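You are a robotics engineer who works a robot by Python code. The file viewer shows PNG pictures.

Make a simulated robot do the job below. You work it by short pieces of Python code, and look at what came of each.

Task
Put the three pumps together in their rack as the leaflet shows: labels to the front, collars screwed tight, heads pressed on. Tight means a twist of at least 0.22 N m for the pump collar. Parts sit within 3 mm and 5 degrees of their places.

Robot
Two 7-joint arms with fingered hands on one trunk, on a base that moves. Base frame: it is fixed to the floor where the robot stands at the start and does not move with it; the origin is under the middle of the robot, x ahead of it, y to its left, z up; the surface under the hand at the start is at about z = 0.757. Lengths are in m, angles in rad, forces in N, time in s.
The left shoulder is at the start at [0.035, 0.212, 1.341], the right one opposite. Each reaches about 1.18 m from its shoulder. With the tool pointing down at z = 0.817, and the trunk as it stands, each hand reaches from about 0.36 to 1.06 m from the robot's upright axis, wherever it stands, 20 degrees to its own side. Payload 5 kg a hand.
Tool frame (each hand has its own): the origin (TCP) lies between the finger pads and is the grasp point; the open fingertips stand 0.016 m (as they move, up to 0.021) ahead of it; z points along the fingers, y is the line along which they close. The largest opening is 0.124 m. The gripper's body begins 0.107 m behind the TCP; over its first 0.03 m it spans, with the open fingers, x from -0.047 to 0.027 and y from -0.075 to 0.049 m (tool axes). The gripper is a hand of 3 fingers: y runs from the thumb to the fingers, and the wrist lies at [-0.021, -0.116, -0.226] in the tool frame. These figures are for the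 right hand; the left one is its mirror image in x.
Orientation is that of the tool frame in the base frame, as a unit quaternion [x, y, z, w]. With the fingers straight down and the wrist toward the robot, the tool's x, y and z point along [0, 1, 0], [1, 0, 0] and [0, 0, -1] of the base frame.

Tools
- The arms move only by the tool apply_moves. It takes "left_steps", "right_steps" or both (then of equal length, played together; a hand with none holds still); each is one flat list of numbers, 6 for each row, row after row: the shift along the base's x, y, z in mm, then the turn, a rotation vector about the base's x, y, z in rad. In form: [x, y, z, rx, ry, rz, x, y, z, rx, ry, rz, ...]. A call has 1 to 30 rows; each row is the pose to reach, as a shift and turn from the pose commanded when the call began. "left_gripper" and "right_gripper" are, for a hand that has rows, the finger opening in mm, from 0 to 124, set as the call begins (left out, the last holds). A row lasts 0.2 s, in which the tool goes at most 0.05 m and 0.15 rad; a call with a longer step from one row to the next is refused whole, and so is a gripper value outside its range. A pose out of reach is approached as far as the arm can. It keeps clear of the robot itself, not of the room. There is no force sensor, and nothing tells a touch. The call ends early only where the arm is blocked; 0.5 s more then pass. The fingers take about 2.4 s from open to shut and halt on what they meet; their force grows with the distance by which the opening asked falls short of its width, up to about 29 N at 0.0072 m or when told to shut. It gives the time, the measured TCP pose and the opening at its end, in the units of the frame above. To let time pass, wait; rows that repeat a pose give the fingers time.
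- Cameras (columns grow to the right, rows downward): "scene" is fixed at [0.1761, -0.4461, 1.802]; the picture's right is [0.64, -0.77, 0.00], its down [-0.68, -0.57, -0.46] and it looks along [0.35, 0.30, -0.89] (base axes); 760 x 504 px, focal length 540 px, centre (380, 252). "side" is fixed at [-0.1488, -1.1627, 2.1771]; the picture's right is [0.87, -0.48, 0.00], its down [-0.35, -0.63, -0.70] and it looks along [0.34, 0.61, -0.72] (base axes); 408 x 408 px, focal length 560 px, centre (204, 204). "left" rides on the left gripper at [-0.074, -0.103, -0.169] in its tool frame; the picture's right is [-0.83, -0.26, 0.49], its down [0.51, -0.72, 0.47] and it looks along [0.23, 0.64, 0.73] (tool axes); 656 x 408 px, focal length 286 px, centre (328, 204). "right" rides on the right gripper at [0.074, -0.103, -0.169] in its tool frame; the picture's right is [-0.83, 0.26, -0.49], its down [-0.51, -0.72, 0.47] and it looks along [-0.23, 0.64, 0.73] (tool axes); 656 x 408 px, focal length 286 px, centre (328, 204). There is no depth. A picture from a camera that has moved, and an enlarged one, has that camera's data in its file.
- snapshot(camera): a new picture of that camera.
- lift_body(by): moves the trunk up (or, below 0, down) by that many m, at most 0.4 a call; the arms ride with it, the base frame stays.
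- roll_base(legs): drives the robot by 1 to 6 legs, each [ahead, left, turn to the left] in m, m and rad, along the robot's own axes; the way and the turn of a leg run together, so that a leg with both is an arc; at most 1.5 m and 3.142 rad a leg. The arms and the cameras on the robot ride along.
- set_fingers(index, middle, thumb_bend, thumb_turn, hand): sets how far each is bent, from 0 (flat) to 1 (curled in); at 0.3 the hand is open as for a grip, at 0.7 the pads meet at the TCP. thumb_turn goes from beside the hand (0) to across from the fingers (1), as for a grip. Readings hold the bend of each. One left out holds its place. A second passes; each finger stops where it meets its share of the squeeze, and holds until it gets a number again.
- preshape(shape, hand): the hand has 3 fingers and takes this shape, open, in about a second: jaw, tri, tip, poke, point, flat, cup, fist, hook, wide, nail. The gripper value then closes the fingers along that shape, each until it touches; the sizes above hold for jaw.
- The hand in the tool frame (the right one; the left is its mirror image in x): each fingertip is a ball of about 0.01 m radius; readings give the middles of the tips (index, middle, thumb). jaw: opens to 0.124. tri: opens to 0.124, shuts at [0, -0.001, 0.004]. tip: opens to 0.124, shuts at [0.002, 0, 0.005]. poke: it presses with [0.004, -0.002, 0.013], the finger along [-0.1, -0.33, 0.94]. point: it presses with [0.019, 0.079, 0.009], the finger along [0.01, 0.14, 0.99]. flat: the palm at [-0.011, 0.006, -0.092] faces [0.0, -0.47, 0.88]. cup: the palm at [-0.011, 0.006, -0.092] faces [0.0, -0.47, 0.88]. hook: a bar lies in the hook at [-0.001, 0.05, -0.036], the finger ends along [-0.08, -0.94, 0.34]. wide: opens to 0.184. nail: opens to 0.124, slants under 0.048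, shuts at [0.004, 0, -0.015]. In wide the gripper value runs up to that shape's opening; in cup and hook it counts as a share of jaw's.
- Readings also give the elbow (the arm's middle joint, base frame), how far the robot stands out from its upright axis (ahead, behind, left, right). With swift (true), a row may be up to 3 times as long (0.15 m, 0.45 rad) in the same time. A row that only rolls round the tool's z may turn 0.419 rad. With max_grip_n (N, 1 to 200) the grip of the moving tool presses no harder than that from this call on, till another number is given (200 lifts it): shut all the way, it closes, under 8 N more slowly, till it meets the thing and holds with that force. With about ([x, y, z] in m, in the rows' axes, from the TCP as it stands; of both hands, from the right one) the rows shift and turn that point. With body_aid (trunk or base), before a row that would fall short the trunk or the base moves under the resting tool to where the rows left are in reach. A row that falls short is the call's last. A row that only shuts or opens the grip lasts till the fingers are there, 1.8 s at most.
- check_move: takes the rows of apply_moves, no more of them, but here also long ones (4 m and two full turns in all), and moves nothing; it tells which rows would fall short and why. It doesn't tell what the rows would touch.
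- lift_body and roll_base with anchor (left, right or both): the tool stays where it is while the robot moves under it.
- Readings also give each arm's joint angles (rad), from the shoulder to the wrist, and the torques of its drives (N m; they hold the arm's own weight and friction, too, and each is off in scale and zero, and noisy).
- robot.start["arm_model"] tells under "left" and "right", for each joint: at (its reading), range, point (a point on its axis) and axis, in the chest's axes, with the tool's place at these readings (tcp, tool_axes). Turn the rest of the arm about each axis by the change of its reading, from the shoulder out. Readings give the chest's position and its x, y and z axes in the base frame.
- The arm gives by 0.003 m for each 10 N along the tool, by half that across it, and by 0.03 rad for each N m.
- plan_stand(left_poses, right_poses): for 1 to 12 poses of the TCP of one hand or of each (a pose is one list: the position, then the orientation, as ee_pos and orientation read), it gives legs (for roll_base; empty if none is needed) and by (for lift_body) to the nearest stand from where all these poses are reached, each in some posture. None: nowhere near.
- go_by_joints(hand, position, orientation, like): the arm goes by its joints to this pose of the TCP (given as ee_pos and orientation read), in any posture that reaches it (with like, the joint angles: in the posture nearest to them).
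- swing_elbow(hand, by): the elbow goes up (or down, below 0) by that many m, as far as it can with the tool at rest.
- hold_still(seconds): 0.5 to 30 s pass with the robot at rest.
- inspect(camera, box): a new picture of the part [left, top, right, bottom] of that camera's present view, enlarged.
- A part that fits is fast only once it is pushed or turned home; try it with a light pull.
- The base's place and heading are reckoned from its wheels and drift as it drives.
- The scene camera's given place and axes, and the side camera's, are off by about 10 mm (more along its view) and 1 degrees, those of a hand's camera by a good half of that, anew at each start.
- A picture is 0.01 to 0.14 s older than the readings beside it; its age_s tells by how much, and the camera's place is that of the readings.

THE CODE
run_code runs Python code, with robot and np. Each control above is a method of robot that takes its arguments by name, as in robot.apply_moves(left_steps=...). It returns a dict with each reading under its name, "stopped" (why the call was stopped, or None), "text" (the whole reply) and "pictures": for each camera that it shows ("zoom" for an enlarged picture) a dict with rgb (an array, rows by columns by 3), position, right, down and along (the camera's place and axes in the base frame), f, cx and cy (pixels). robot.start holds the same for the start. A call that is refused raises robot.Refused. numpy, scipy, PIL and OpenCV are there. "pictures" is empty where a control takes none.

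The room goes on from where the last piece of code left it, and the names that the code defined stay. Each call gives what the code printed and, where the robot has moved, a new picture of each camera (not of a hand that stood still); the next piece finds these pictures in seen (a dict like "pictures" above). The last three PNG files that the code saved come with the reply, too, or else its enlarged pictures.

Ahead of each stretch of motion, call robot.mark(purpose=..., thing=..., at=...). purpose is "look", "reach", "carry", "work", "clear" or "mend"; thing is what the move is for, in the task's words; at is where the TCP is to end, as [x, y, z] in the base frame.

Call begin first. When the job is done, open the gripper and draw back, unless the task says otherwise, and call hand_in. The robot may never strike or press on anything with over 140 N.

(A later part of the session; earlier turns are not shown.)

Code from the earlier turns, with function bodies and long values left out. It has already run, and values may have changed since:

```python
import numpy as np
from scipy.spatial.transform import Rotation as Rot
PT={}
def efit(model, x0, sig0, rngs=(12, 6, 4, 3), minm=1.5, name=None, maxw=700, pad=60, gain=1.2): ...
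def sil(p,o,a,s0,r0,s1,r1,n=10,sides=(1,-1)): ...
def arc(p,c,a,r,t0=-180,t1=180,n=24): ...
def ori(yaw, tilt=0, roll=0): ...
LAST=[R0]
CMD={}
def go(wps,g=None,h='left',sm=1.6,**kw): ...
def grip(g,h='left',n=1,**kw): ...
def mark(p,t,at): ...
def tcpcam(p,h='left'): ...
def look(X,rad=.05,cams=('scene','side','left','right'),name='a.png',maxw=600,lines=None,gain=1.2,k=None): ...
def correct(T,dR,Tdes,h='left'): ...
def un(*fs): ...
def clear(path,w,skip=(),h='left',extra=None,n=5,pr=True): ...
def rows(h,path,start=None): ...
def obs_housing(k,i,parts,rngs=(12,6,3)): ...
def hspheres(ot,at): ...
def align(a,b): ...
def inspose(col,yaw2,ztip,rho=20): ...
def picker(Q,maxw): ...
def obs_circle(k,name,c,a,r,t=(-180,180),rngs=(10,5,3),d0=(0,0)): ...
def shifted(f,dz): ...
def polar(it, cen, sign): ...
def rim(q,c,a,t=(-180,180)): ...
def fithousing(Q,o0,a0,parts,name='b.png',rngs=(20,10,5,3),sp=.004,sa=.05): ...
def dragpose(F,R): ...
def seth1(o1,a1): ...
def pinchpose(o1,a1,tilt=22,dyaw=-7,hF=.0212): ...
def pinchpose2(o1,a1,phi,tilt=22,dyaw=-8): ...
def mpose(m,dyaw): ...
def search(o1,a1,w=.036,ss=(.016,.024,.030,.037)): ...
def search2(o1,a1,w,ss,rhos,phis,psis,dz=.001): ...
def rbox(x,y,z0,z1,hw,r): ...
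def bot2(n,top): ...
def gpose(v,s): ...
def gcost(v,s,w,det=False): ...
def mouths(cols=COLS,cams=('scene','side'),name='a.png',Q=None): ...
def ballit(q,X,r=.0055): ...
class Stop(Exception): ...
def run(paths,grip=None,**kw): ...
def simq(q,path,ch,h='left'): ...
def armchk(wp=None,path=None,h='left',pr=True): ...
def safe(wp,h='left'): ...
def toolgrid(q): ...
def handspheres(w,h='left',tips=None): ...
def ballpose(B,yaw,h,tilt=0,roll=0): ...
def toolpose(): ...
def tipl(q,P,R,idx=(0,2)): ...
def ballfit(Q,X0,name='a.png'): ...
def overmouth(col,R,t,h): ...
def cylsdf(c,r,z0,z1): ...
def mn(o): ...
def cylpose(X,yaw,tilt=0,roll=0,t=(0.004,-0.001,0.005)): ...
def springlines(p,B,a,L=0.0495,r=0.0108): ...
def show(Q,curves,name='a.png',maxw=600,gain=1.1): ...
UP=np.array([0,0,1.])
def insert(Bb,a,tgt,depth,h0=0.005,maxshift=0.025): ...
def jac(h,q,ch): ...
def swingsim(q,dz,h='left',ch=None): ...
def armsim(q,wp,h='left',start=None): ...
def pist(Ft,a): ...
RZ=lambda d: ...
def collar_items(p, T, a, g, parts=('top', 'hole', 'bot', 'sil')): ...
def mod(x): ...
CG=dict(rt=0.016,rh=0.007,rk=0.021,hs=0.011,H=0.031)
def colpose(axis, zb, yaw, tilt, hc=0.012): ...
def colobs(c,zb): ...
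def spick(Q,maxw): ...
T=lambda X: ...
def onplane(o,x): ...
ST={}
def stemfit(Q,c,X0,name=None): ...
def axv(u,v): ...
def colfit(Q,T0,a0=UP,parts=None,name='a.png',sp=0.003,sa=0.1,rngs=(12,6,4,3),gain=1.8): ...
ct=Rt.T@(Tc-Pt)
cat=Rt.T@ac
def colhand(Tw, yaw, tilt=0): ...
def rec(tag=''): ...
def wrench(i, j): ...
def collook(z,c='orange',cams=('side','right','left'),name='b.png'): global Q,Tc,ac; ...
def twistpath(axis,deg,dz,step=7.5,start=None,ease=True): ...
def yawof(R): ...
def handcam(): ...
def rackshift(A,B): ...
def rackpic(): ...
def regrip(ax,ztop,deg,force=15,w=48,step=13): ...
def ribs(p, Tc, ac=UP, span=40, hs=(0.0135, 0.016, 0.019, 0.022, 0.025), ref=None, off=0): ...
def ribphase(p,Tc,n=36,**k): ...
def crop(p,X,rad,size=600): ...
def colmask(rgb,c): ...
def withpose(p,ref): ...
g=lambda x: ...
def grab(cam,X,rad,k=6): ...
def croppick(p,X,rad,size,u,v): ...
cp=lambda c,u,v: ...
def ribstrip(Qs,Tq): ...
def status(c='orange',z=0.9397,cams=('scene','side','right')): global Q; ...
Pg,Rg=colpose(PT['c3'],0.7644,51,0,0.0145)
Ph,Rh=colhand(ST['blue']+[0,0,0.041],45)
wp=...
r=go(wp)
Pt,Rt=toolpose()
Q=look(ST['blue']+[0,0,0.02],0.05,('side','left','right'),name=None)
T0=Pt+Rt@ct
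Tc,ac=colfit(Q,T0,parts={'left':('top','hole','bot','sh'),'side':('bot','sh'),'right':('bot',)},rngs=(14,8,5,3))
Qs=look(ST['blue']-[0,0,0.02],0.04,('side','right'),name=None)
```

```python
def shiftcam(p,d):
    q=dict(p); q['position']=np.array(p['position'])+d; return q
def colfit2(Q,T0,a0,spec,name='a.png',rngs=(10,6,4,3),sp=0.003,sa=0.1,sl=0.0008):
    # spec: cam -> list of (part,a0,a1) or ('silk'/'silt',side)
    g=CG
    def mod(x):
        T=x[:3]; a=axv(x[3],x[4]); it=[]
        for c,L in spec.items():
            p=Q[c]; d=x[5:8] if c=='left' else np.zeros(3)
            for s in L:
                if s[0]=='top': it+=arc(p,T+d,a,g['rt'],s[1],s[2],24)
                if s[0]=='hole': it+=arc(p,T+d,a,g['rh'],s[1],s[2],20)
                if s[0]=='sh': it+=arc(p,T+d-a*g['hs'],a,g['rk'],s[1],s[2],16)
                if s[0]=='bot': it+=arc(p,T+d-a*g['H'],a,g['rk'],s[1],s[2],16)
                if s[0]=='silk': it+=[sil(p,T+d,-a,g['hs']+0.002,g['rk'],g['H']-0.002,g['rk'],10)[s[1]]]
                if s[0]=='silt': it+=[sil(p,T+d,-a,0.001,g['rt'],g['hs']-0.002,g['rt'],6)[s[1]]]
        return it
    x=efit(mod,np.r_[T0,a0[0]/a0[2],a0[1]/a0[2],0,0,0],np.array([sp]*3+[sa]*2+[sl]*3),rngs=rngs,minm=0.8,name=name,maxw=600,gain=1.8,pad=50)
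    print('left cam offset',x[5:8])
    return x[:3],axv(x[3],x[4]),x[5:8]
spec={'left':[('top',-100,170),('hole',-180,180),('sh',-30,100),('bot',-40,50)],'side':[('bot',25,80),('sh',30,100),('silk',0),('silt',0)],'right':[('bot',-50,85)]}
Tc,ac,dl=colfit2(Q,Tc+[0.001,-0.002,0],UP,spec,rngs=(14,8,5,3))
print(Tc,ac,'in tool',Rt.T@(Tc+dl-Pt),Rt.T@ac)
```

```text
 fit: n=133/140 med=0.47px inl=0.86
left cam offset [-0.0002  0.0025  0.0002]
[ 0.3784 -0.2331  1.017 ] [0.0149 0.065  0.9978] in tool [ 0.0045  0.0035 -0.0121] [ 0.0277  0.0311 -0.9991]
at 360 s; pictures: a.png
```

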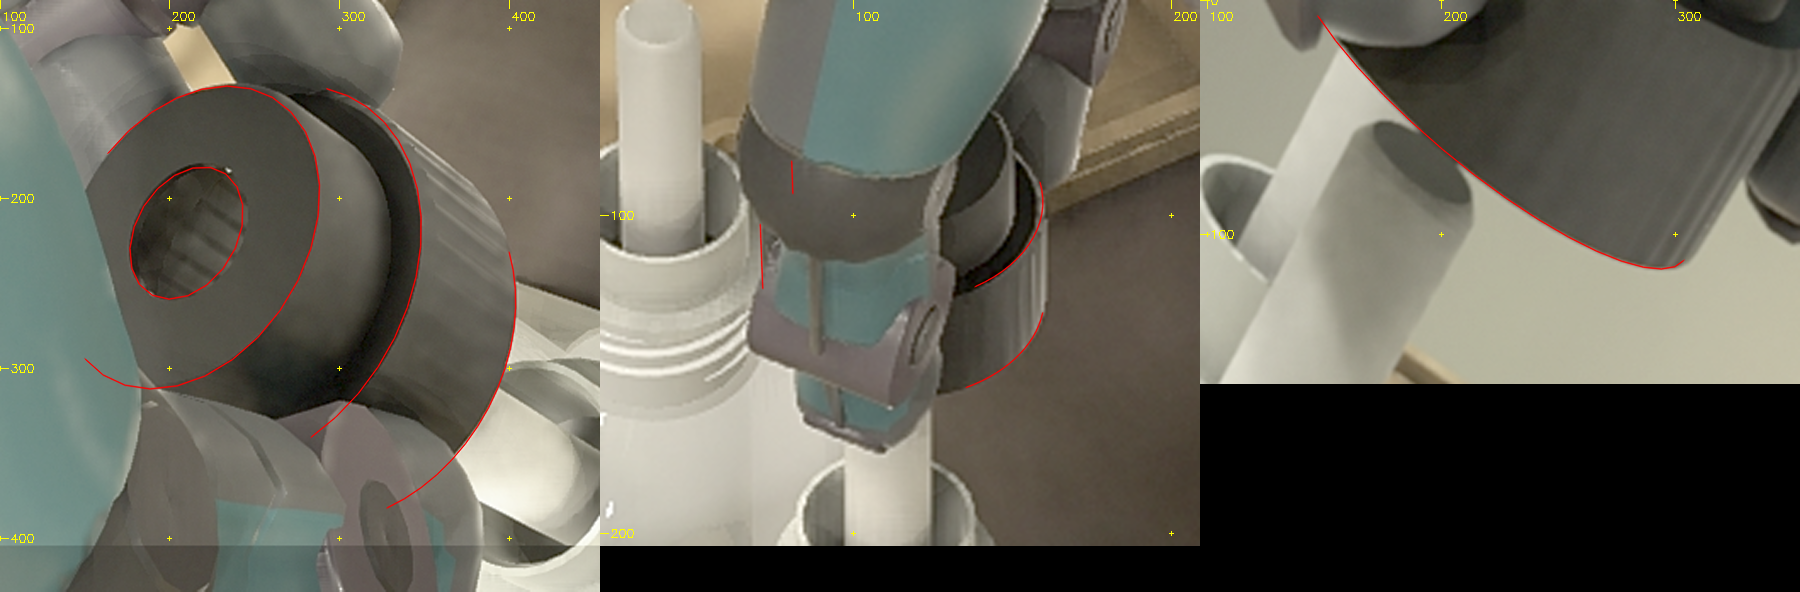

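```python
spec={'left':[('top',-80,140),('hole',-180,180),('sh',-30,90),('bot',-20,50)],'side':[('bot',25,80),('sh',30,100),('silk',1),('silt',1)],'right':[('bot',-50,85),('silk',1)]}
Tc,ac,dl=colfit2(Q,Tc,ac,spec,rngs=(6,5,3))
print(Tc,ac,'in tool',Rt.T@(Tc+dl-Pt),Rt.T@ac, 'cmd',CMD['left'][1].T@(Tc-CMD['left'][0]))
print(Pt,LAST[0]['left_ee_pos'],CMD['left'][0])
```

```text
fit: n=127/150 med=0.57px inl=0.78
left cam offset [-0.0005 -0.      0.0014]
[ 0.3788 -0.2336  1.0175] [0.0003 0.0292 0.9996] in tool [ 0.0023  0.0015 -0.0137] [ 0.0128 -0.0045 -0.9999] cmd [ 0.0017  0.0026 -0.0122]
[ 0.3786 -0.2366  1.0053] [0.3795, -0.2374, 1.0048] [ 0.378  -0.237   1.0055]
at 360 s; pictures: a.png
```

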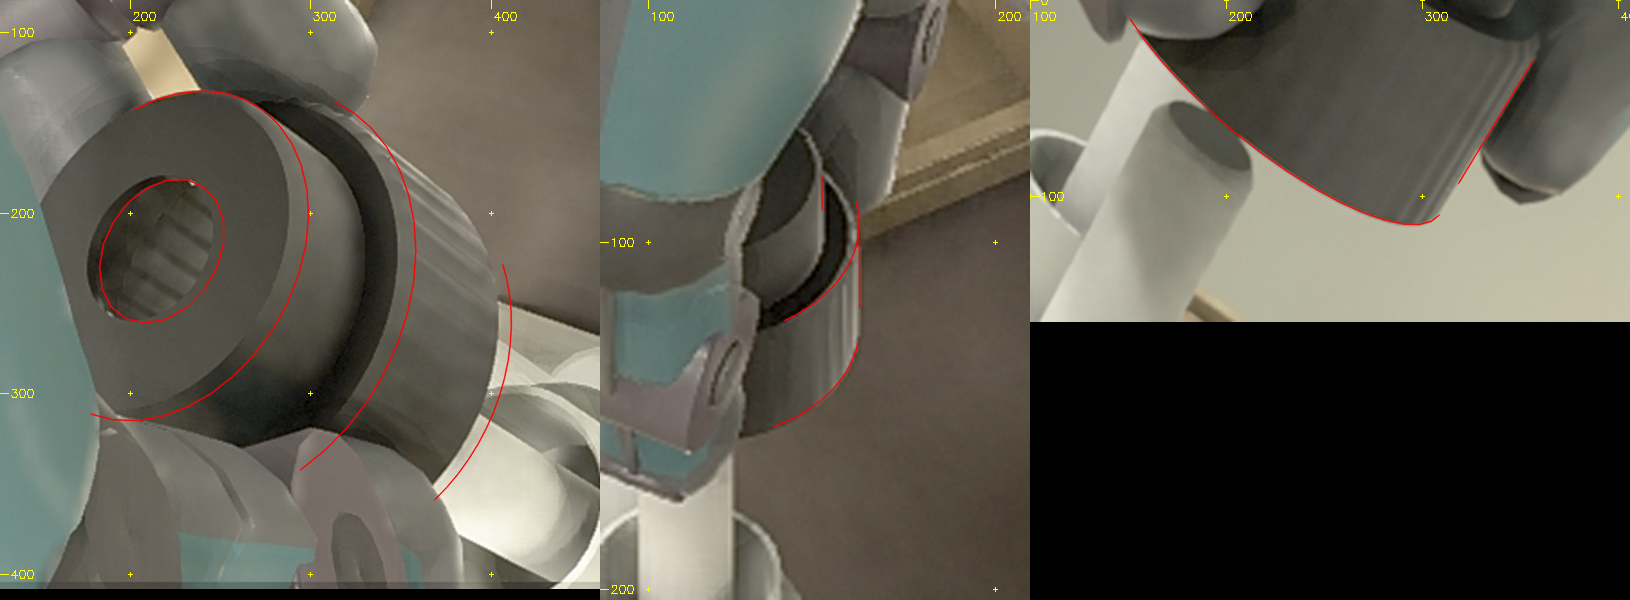

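```python
Tc,ac,dl=colfit2(Q,Tc,ac,spec,rngs=(16,12,8,5,3),sl=0.003)
print(Tc,ac,'in tool',Rt.T@(Tc+dl-Pt),Rt.T@ac, 'cmd',CMD['left'][1].T@(Tc-CMD['left'][0]))
print(tcpcam(Q['left'])[0],Rot.from_matrix(tcpcam(Q['left'])[1]@CMD['left'][1].T).as_rotvec())
```

```text
fit: n=146/150 med=0.52px inl=0.83
left cam offset [-0.0008  0.0021  0.0006]
[ 0.3788 -0.233   1.0171] [0.0048 0.059  0.9982] in tool [ 0.0043  0.0033 -0.0125] [ 0.0307  0.0197 -0.9993] cmd [ 0.0022  0.0031 -0.0117]
[ 0.3787 -0.2362  0.998 ] [-0.0024  0.0011  0.0031]
at 360 s; pictures: a.png
```

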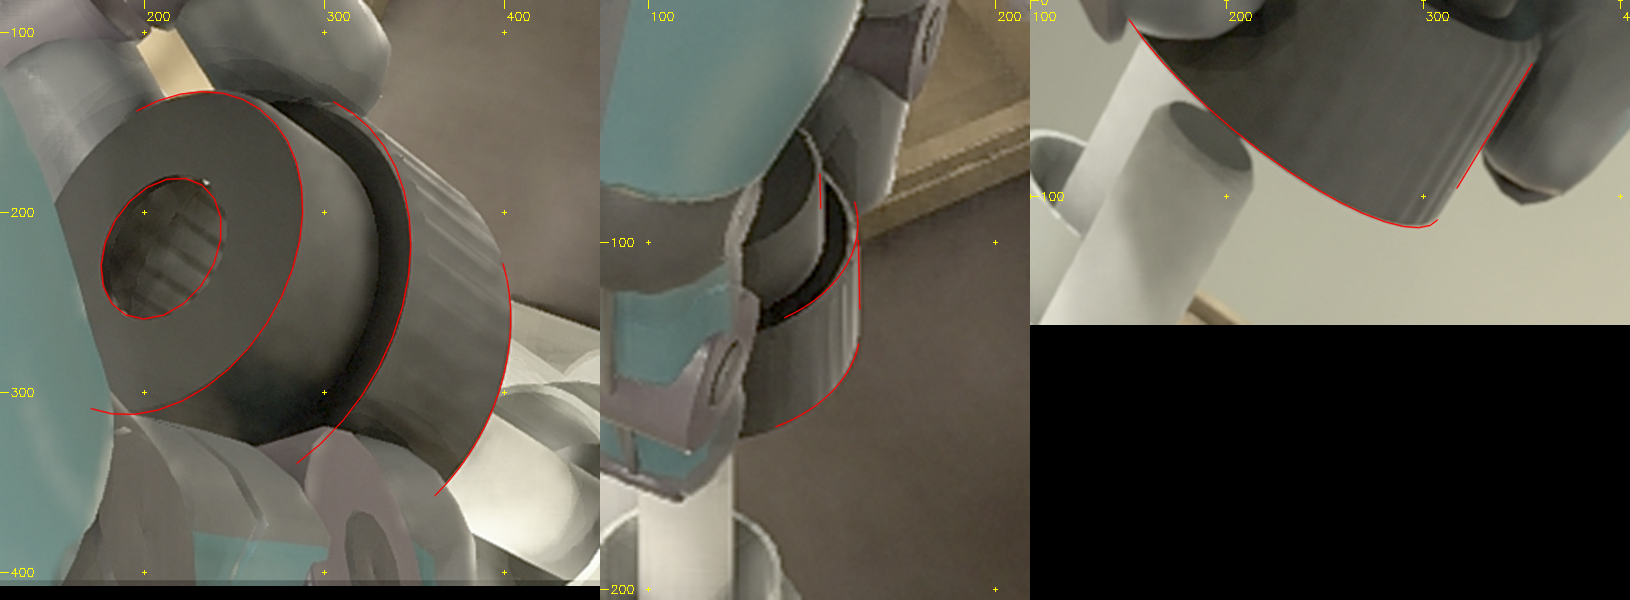

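```python
ST['blue']=np.array([0.3749,-0.2358,0.9787])
ac=axv(0.003,0.04); Tc=np.array([0.3788,-0.2333,1.0172])
dR=align(ac,UP)
Pn,Rn=correct(Tc,dR,np.r_[ST['blue'][:2],0.9835])
mark('carry','pump collar for the blue bottle',Pn-[0,0,0.035])
go([(Pn+[0,0,0.022],Rn,0.008),(Pn,Rn,0.01)])
Q=look(ST['blue']+[0,0,-0.005],0.04,('side','left','right'),maxw=600,gain=1.5)
spec={'left':[('top',-80,140),('sh',-30,90),('bot',-20,50)],'side':[('bot',25,80),('sh',30,100),('silk',1),('silt',1)],'right':[('bot',-30,85),('silk',1),('sh',0,90),('top',0,180)]}
Tc,ac,dl=colfit2(Q,np.r_[ST['blue'][:2],0.9835],UP,spec,rngs=(14,10,8,5,3),sl=0.003,name='b.png'); print(Tc,ac)
```

```text
left t=361.7 stopped None pos [ 0.3741 -0.2405  0.9715] err mm [-0.1 -1.5 -0.1] rot err [-0.0009 -0.0004  0.0012] w 0.034 q [ 1.92  0.09 -1.97  1.93  1.21 -1.76  2.66]
   elbow [0.3524, 0.0955, 1.3677] out [0.637, 0.26, 0.308, 0.7]
 fit: n=162/170 med=0.59px inl=0.77
left cam offset [-0.0031 -0.0012  0.0032]
[ 0.3753 -0.2358  0.984 ] [0.0313 0.0105 0.9995]
at 362 s; pictures: scene, left, side, a.png, b.png
```

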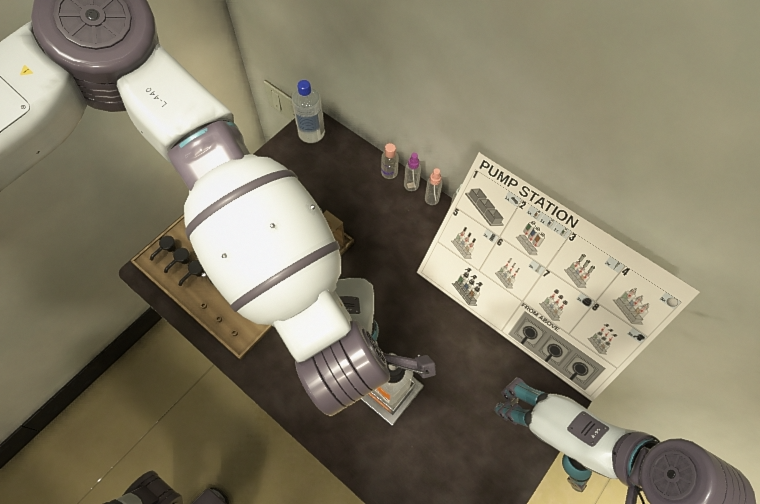

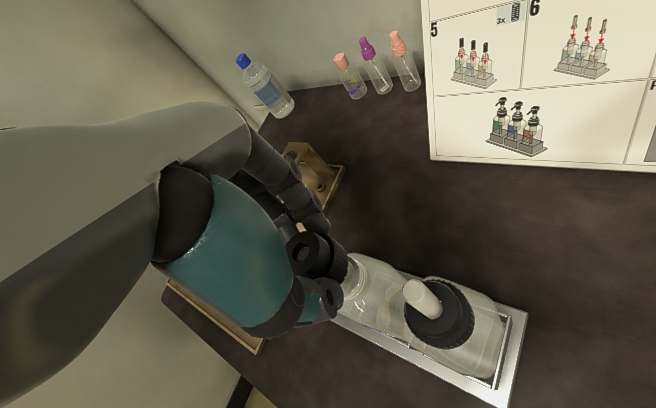

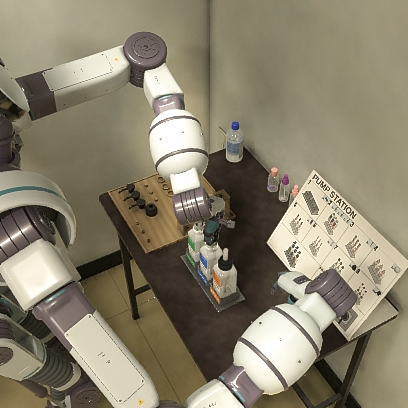

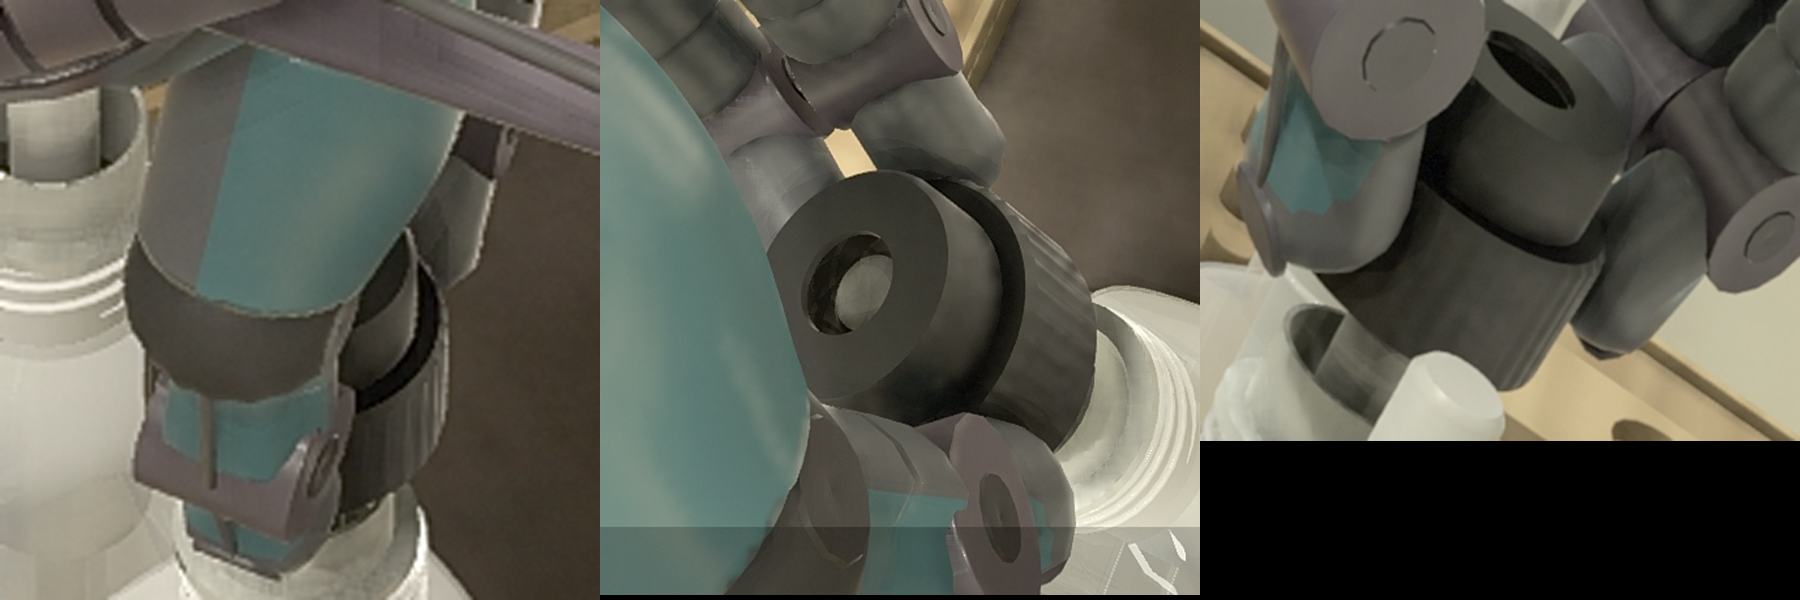

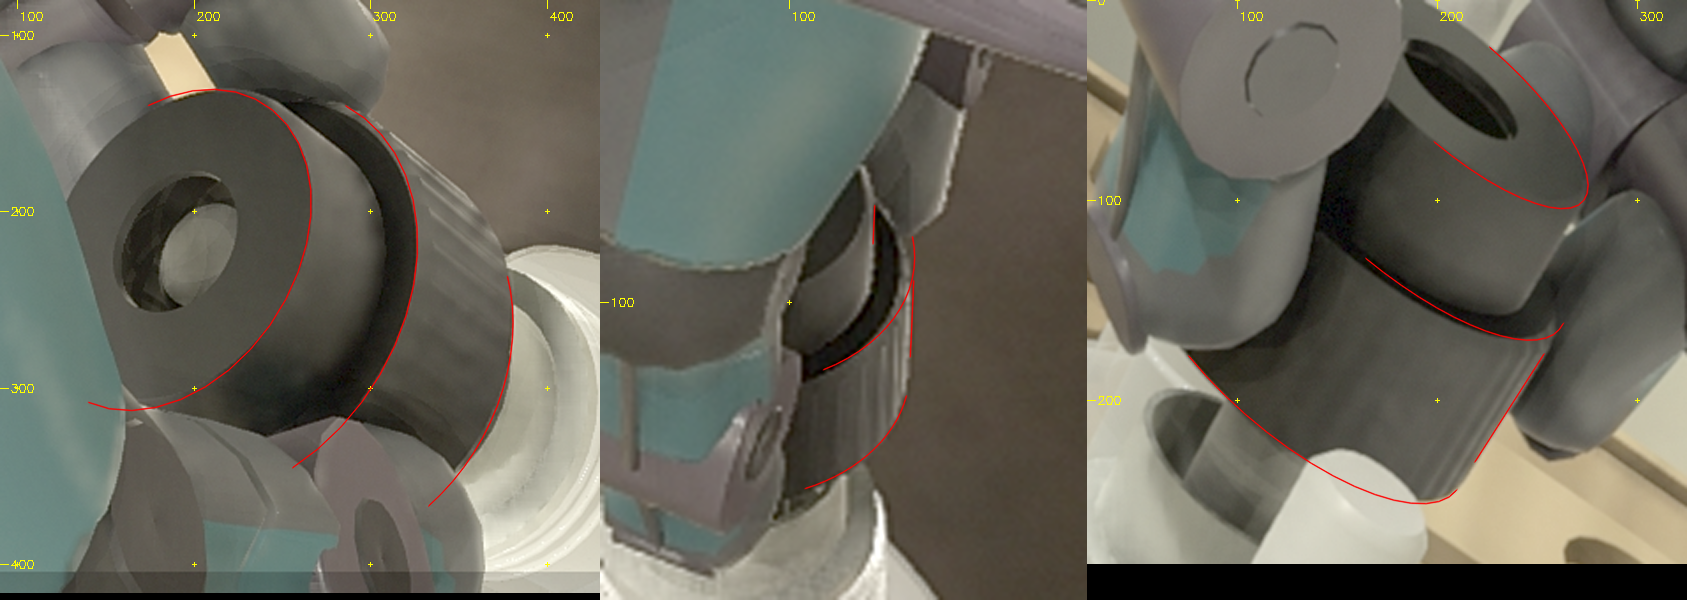

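```python
Ql=look(Tc,0.022,('left',),name=None,k=6)
pl=Ql['left']
def mod(x):
    T=x[:3]
    return arc(pl,T,ac,CG['rt'],-80,140,30)+arc(pl,T,ac,CG['rh'],-180,180,30)
x=efit(mod,Tc+dl,[0.001]*3,rngs=(12,8,4),minm=0.5)
print(x-Tc)
show(Ql,[arc(pl,x,ac,CG['rt'],-180,180,80)[0][1],arc(pl,x,ac,CG['rh'],-180,180,50)[0][1],arc(pl,x-[0,0,Tc[2]-0.9787],UP,0.0056,-180,180,50)[0][1]],'a.png',900,2.5)
```

```text
fit: n=58/60 med=1.29px inl=0.60
[-0.0013  0.0067 -0.0073]
at 362 s; pictures: a.png
```

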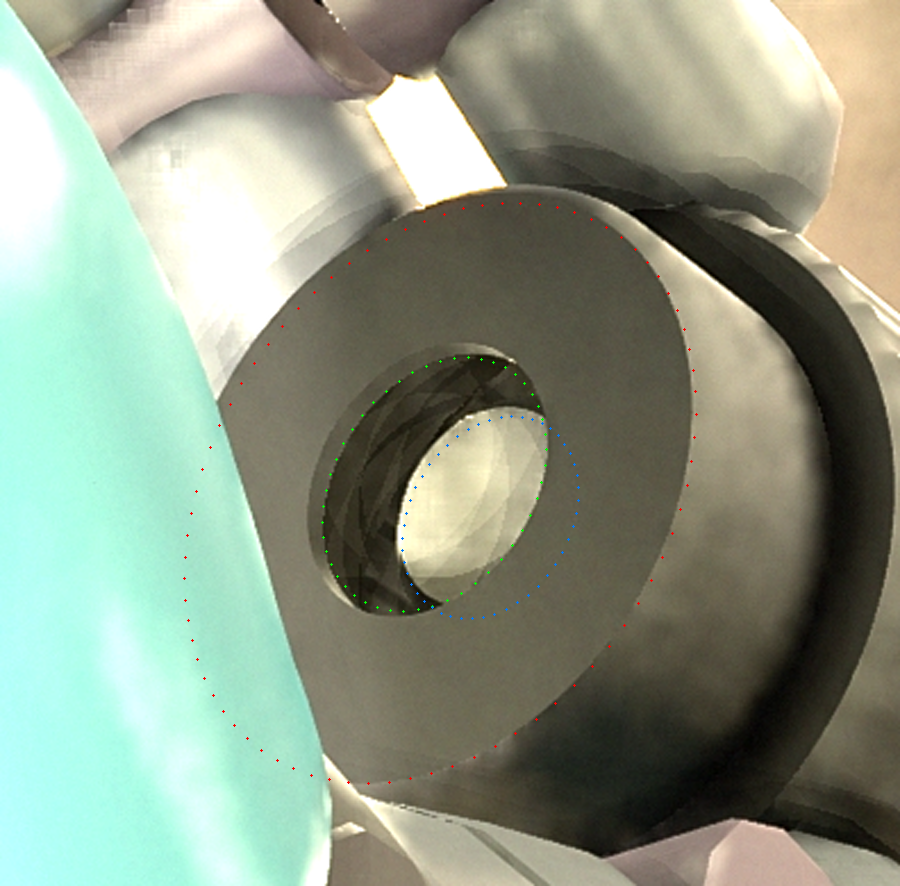

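```python
dR=align(axv(0.02,0.008),UP)
P1,R1=correct(Tc,dR,np.r_[0.3749,-0.2358,0.975])
P2=P1+[-0.0004,-0.0003,-0.024]
go([(P1,R1,0.005),(P2,R1,0.007)]); rec('free')
Q=look([0.3745,-0.236,0.94],0.045,('side','left','right'),maxw=600,gain=1.5)
spec={'left':[('top',-80,140),('sh',-30,90),('bot',-20,50)],'side':[('bot',25,80),('sh',30,100),('silk',1),('silt',1)],'right':[('sh',0,90),('top',0,150)]}
Tc,ac,dl=colfit2(Q,np.r_[0.3745,-0.2361,0.951],UP,spec,rngs=(14,10,8,5,3),sl=0.003,name='b.png'); print(Tc,ac,LAST[0]['left_joint torques'])
```

```text
left t=363.6 stopped None pos [ 0.3747 -0.2389  0.9381] err mm [ 1.1  0.3 -0.5] rot err [-0.0001  0.0095  0.0011] w 0.0311 q [ 1.87  0.07 -2.    1.91  1.16 -1.75  2.67]
   elbow [0.3539, 0.0862, 1.3439] out [0.638, 0.26, 0.301, 0.7]
 fit: n=124/144 med=0.44px inl=0.81
left cam offset [-0.0015  0.0017 -0.0004]
[ 0.3748 -0.2341  0.9497] [0.0045 0.0033 1.    ] [39.55, 1.09, 14.4, 1.69, -0.98, -0.99, 0.06]
at 364 s; pictures: scene, left, side, a.png, b.png
```

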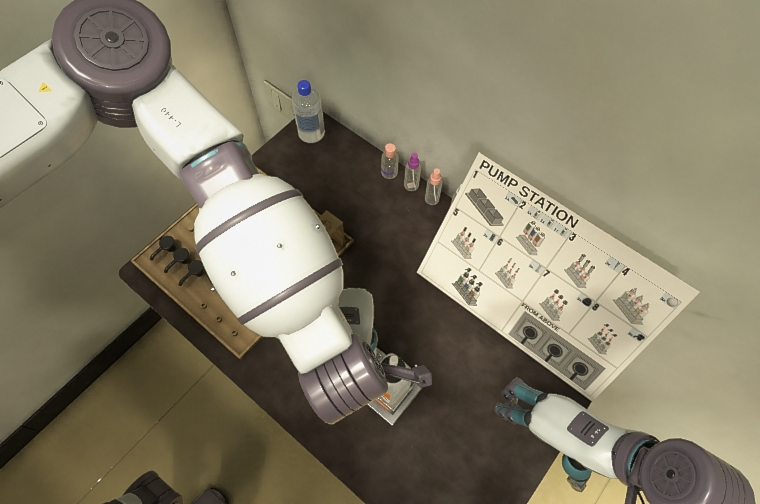

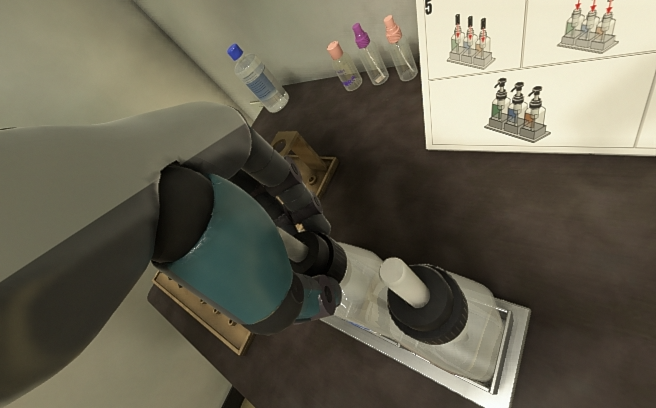

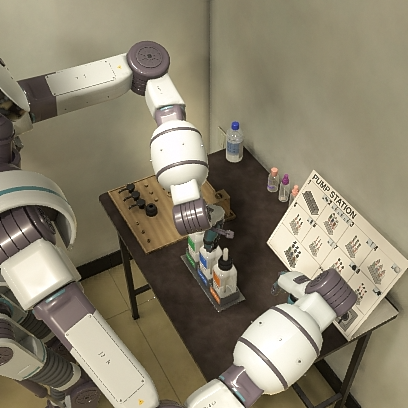

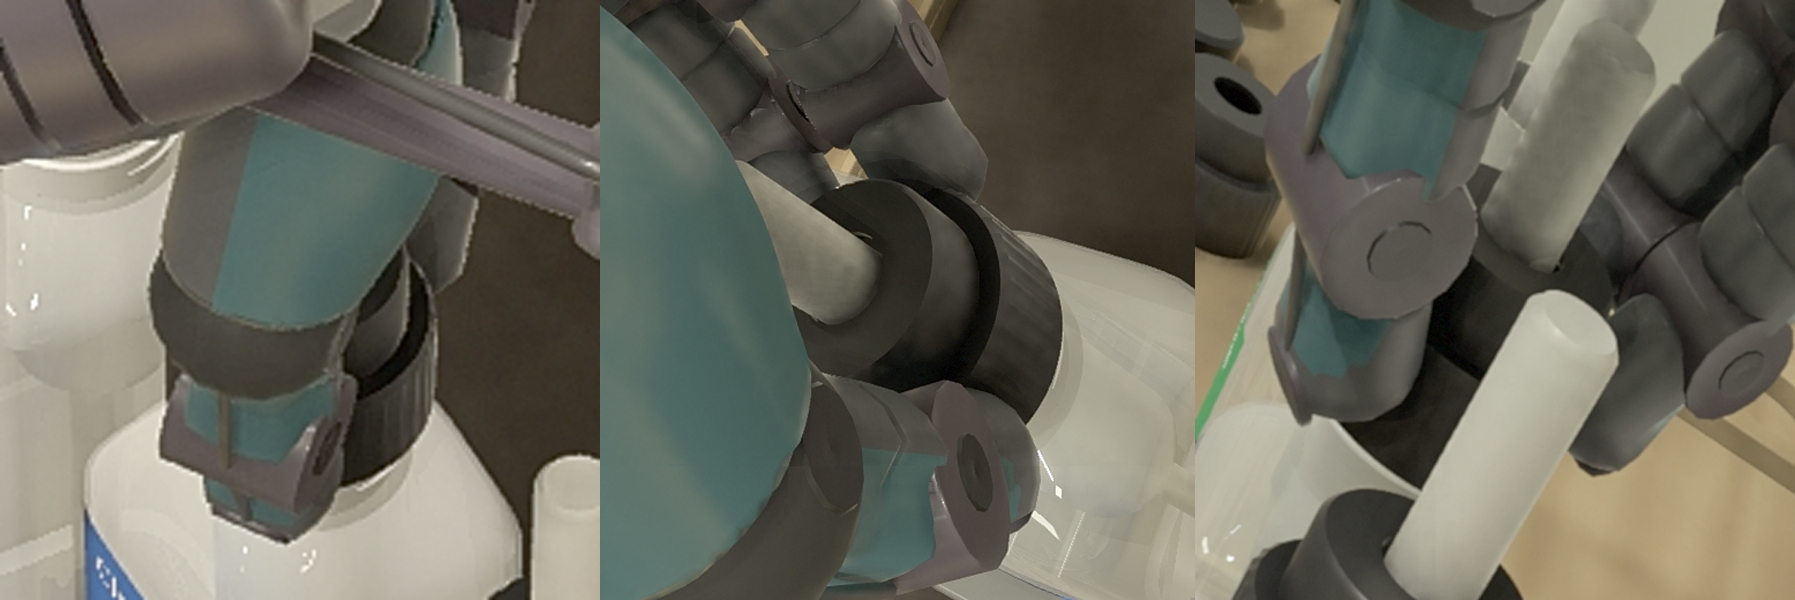

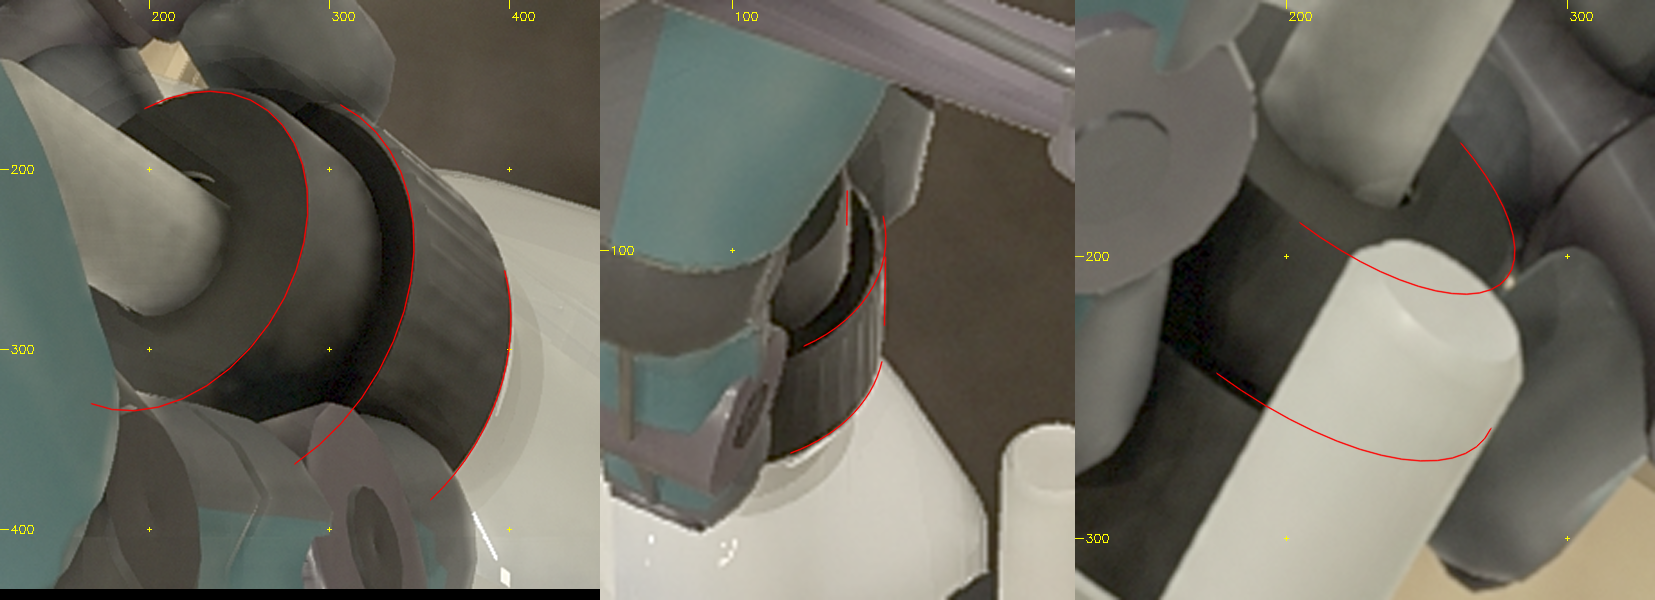

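```python
AX=np.array([0.3745,-0.2357])
mark('work','blue pump collar',CMD['left'][0]-[0,0,0.012])
P,R=CMD['left']; st=(P-[0,0,0.004],R)
path=[(P-[0,0,0.002],R),st]+twistpath(AX,-125,-0.0014,step=8,start=st)
clear(path,0.032,skip=('st_blue','h_blue','blue'))
print(armchk(path=path), robot.check_move(left_steps=rows('left',path))['text'][:200])
r=run({'left':path}); rec('b1'); print(r['left_joint torques'],r['left_fingertips'])
Q=look([0.3745,-0.236,0.93],0.06,('scene','side','right'),maxw=600,gain=1.5)
```

```text
clear: st_green 10mm(row18,s33), green 12mm(row18,s29), h_green 16mm(row18,s30), st_orange 17mm(row18,s21), col_orange 18mm(row16,s3)
arm: ok True elbow ymax 0.204 end [0.32 0.17 1.49] forearm [('st_green', 118), ('st_orange', 137)] q [ 2.22  0.24 -2.48  1.99  0.42 -0.1   1.34]
True every row is in reach
left fingertips at the last pose, as now bent (base frame): [[0.37, -0.259, 0.93], [0.394, -0.255, 0.93], [0.369, -0.208, 0.93]]
left t=367.9 stopped None pos [ 0.3728 -0.2338  0.9359] err mm [ 0.7 -0.8  2.7] rot err [ 0.0045 -0.0042  0.0014] w 0.0291 q [ 2.21  0.25 -2.46  1.99  0.62 -0.11  1.13]
   elbow [0.3226, 0.1814, 1.4896] out [0.637, 0.26, 0.393, 0.7]
[38.23, 3.23, 7.85, -0.45, -0.35, 0.06, -0.03] [[-0.0077, 0.025, 0.0054], [0.0161, 0.0244, 0.0044], [0.0001, -0.0252, 0.0035]]
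at 368 s; pictures: scene, left, side, a.png
```

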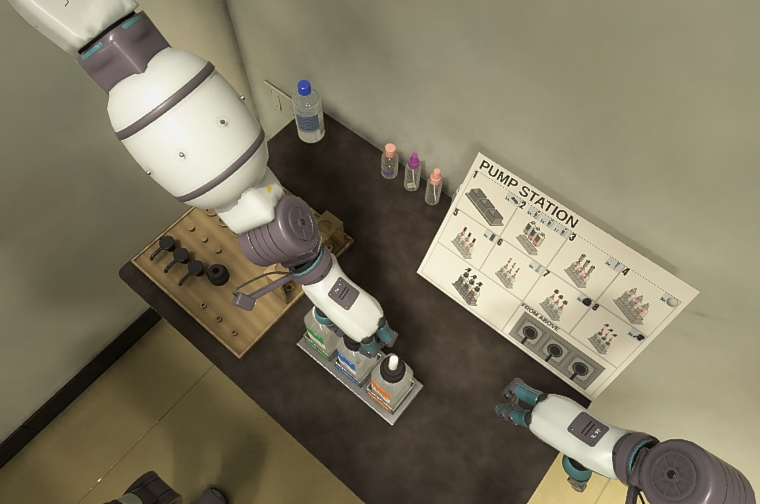

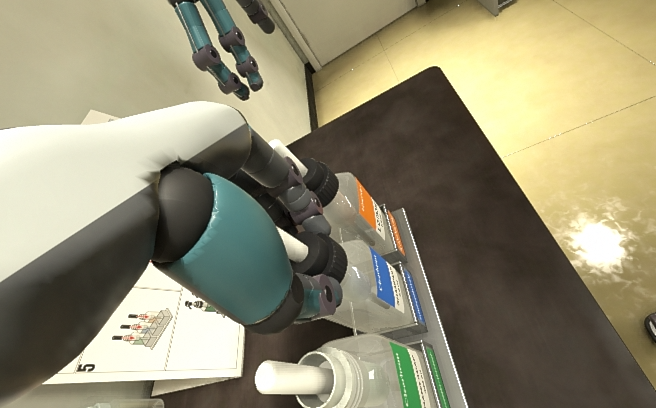

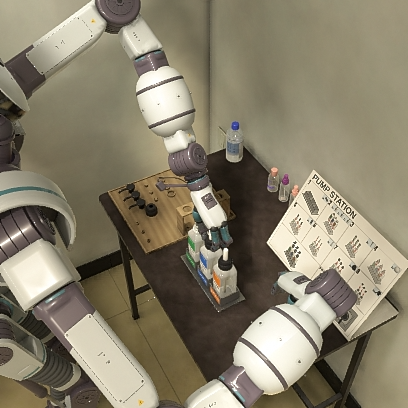

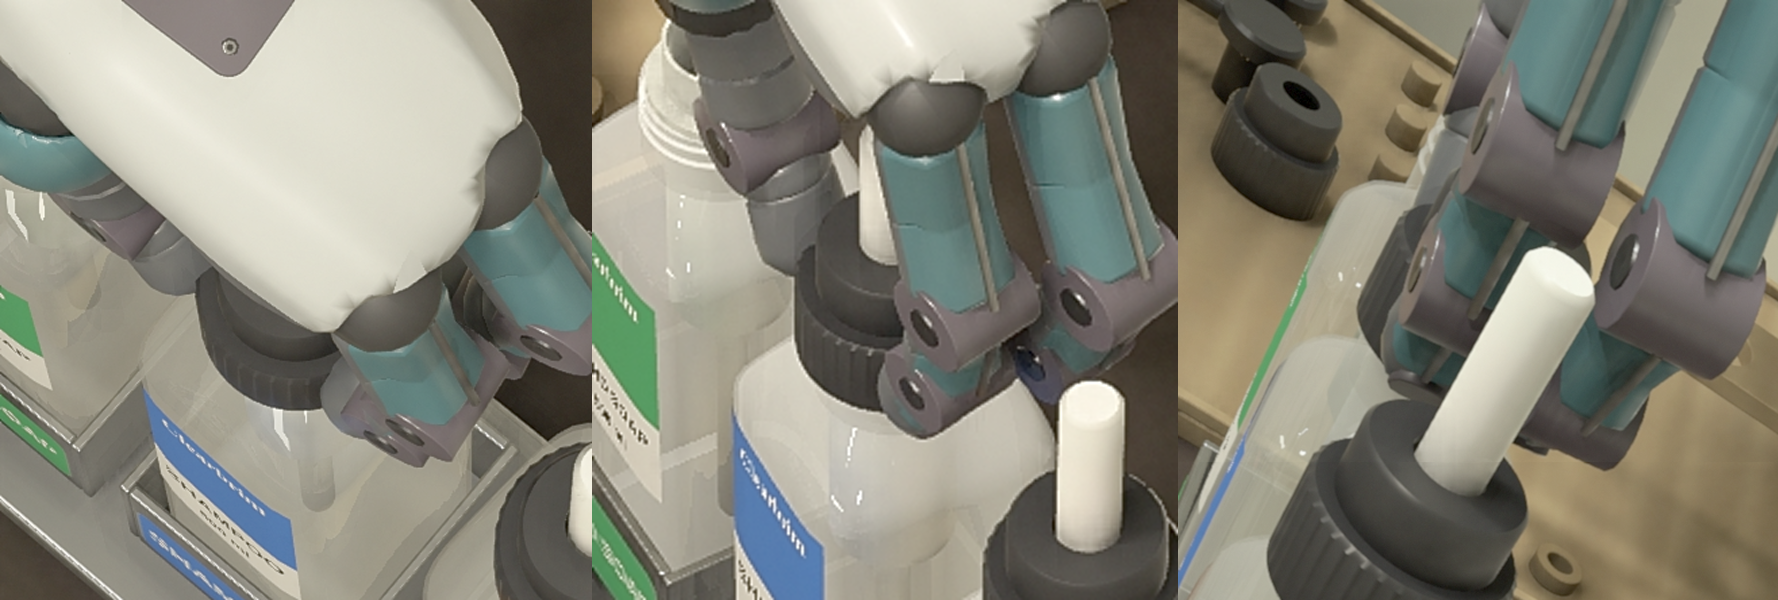

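```python
Q=look([0.3745,-0.236,0.935],0.045,('scene','side','left'),name=None)
spec={'left':[('top',-60,120),('sh',-30,90),('bot',-20,50)],'side':[('bot',-80,-5),('sh',-100,-10),('silk',0),('silt',0),('top',-110,-10)],'scene':[('bot',-70,20),('sh',-80,10)]}
Tc,ac,dl=colfit2(Q,np.r_[0.3745,-0.2361,0.947],UP,spec,rngs=(10,8,5,3),sl=0.003,name='b.png'); print(Tc,ac)
```

```text
fit: n=152/160 med=0.49px inl=0.85
left cam offset [-0.0019  0.0004  0.0001]
[ 0.3758 -0.2354  0.9478] [-0.0047 -0.0186  0.9998]
at 368 s; pictures: b.png
```

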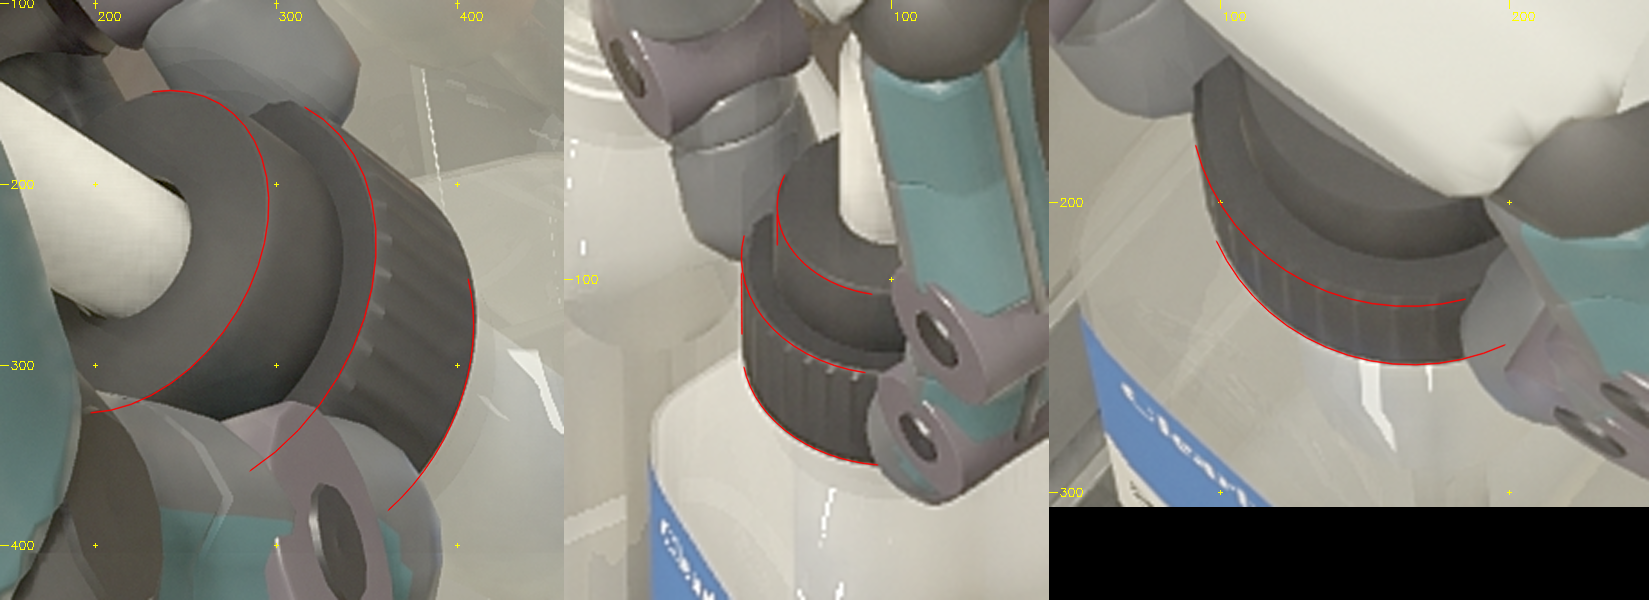

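```python
def regrip2(ax,ztop,yaw1,deg,force=15,w=46,step=14,skip=()):
    # open, swing back by deg to the nominal pose at yaw1, close
    base=twistpath(ax,deg,0.0,step=step); P,R=base[-1]
    Rn=ori(yaw1); Pn=np.r_[ax[:2],ztop-0.0128]-Rn@np.array([0.003,-0.0008,0])
    d=Pn-P; rv=Rot.from_matrix(Rn@R.T).as_rotvec()
    assert np.linalg.norm(d)<0.006 and np.linalg.norm(rv)<0.08,(d,rv)
    n=len(base); path=[(p+d*(i+1)/n,Rot.from_rotvec(rv*(i+1)/n).as_matrix()@r_) for i,(p,r_) in enumerate(base)]
    o=clear(path,w/1000,skip=skip,n=3)
    if o[0][0]<0.002: raise Stop('tight')
    grip(w); run({'left':path}); return grip(0,max_grip_n=force)
def colmeas(z,ax=None,name='b.png'):
    global Q
    ax=AX if ax is None else ax
    Q=look([ax[0],ax[1],z-0.012],0.045,('scene','side','left'),name=None)
    spec={'left':[('top',-60,120),('sh',-30,90),('bot',-20,50)],'side':[('bot',-80,-5),('sh',-100,-10),('silk',0),('silt',0),('top',-110,-10)],'scene':[('bot',-70,20),('sh',-80,10)]}
    Tc,ac,dl=colfit2(Q,np.r_[ax[:2],z],UP,spec,rngs=(10,8,5,3),sl=0.003,name=name); print('collar top',Tc,ac); return Tc
SK=('st_blue','h_blue','blue')
AX=np.array([0.3751,-0.2358])
print(yawof(CMD['left'][1]))
r=regrip2(AX,0.9478,50,50-yawof(CMD['left'][1]),skip=SK); print(r['left_fingertips'])
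P,R=CMD['left']; st=(P-[0,0,0.001],R)
path=twistpath(AX,-125,-0.0014,step=8,start=st)
r=run({'left':path}); rec('b2'); print(r['left_joint torques'],r['left_fingertips'])
colmeas(0.9465)
```

```text
-79.98503119674861
clear: green 9mm(row0,s29), st_green 11mm(row0,s33), col_orange 13mm(row0,s4)
left t=369.2 stopped None pos [ 0.3728 -0.2329  0.9339] err mm [0.7 0.1 0.7] rot err [ 0.0083 -0.0018  0.0034] w 0.0462 q [ 2.21  0.25 -2.47  1.99  0.62 -0.11  1.13]
   elbow [0.321, 0.1756, 1.4883] out [0.637, 0.26, 0.392, 0.7]
left t=371.8 stopped None pos [ 0.3792 -0.2376  0.9347] err mm [ 1.3 -0.5 -0.3] rot err [-0.0043  0.0058  0.004 ] w 0.0468 q [ 1.72  0.13 -1.85  1.89  1.08 -1.9   2.66]
   elbow [0.353, 0.1132, 1.2739] out [0.638, 0.26, 0.321, 0.7]
left t=372.9 stopped None pos [ 0.3791 -0.2374  0.9345] err mm [ 1.2 -0.3 -0.5] rot err [-0.0024  0.0051  0.0002] w 0.0347 q [ 1.72  0.13 -1.86  1.89  1.07 -1.9   2.66]
   elbow [0.3508, 0.112, 1.277] out [0.638, 0.26, 0.32, 0.7]
[[-0.0099, 0.0258, 0.0038], [0.0147, 0.0251, 0.0051], [0.0003, -0.0317, 0.0035]]
left t=376.8 stopped None pos [ 0.3741 -0.2371  0.9331] err mm [1.7 0.2 0.5] rot err [ 0.0025 -0.0037  0.0011] w 0.0334 q [ 2.17  0.28 -2.41  2.    0.79 -0.21  1.01]
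   elbow [0.325, 0.1869, 1.4722] out [0.637, 0.26, 0.404, 0.7]
[39.13, 2.46, 9.84, 0.69, -0.35, 0.64, -0.05] [[-0.0089, 0.0248, 0.0051], [0.0157, 0.024, 0.004], [0.0004, -0.03, 0.0032]]
 fit: n=158/160 med=0.52px inl=0.87
left cam offset [-0.0001 -0.0001  0.0027]
collar top [ 0.3749 -0.2363  0.9459] [-0.0056 -0.0084  0.9999]
at 377 s; pictures: scene, left, side, b.png
```

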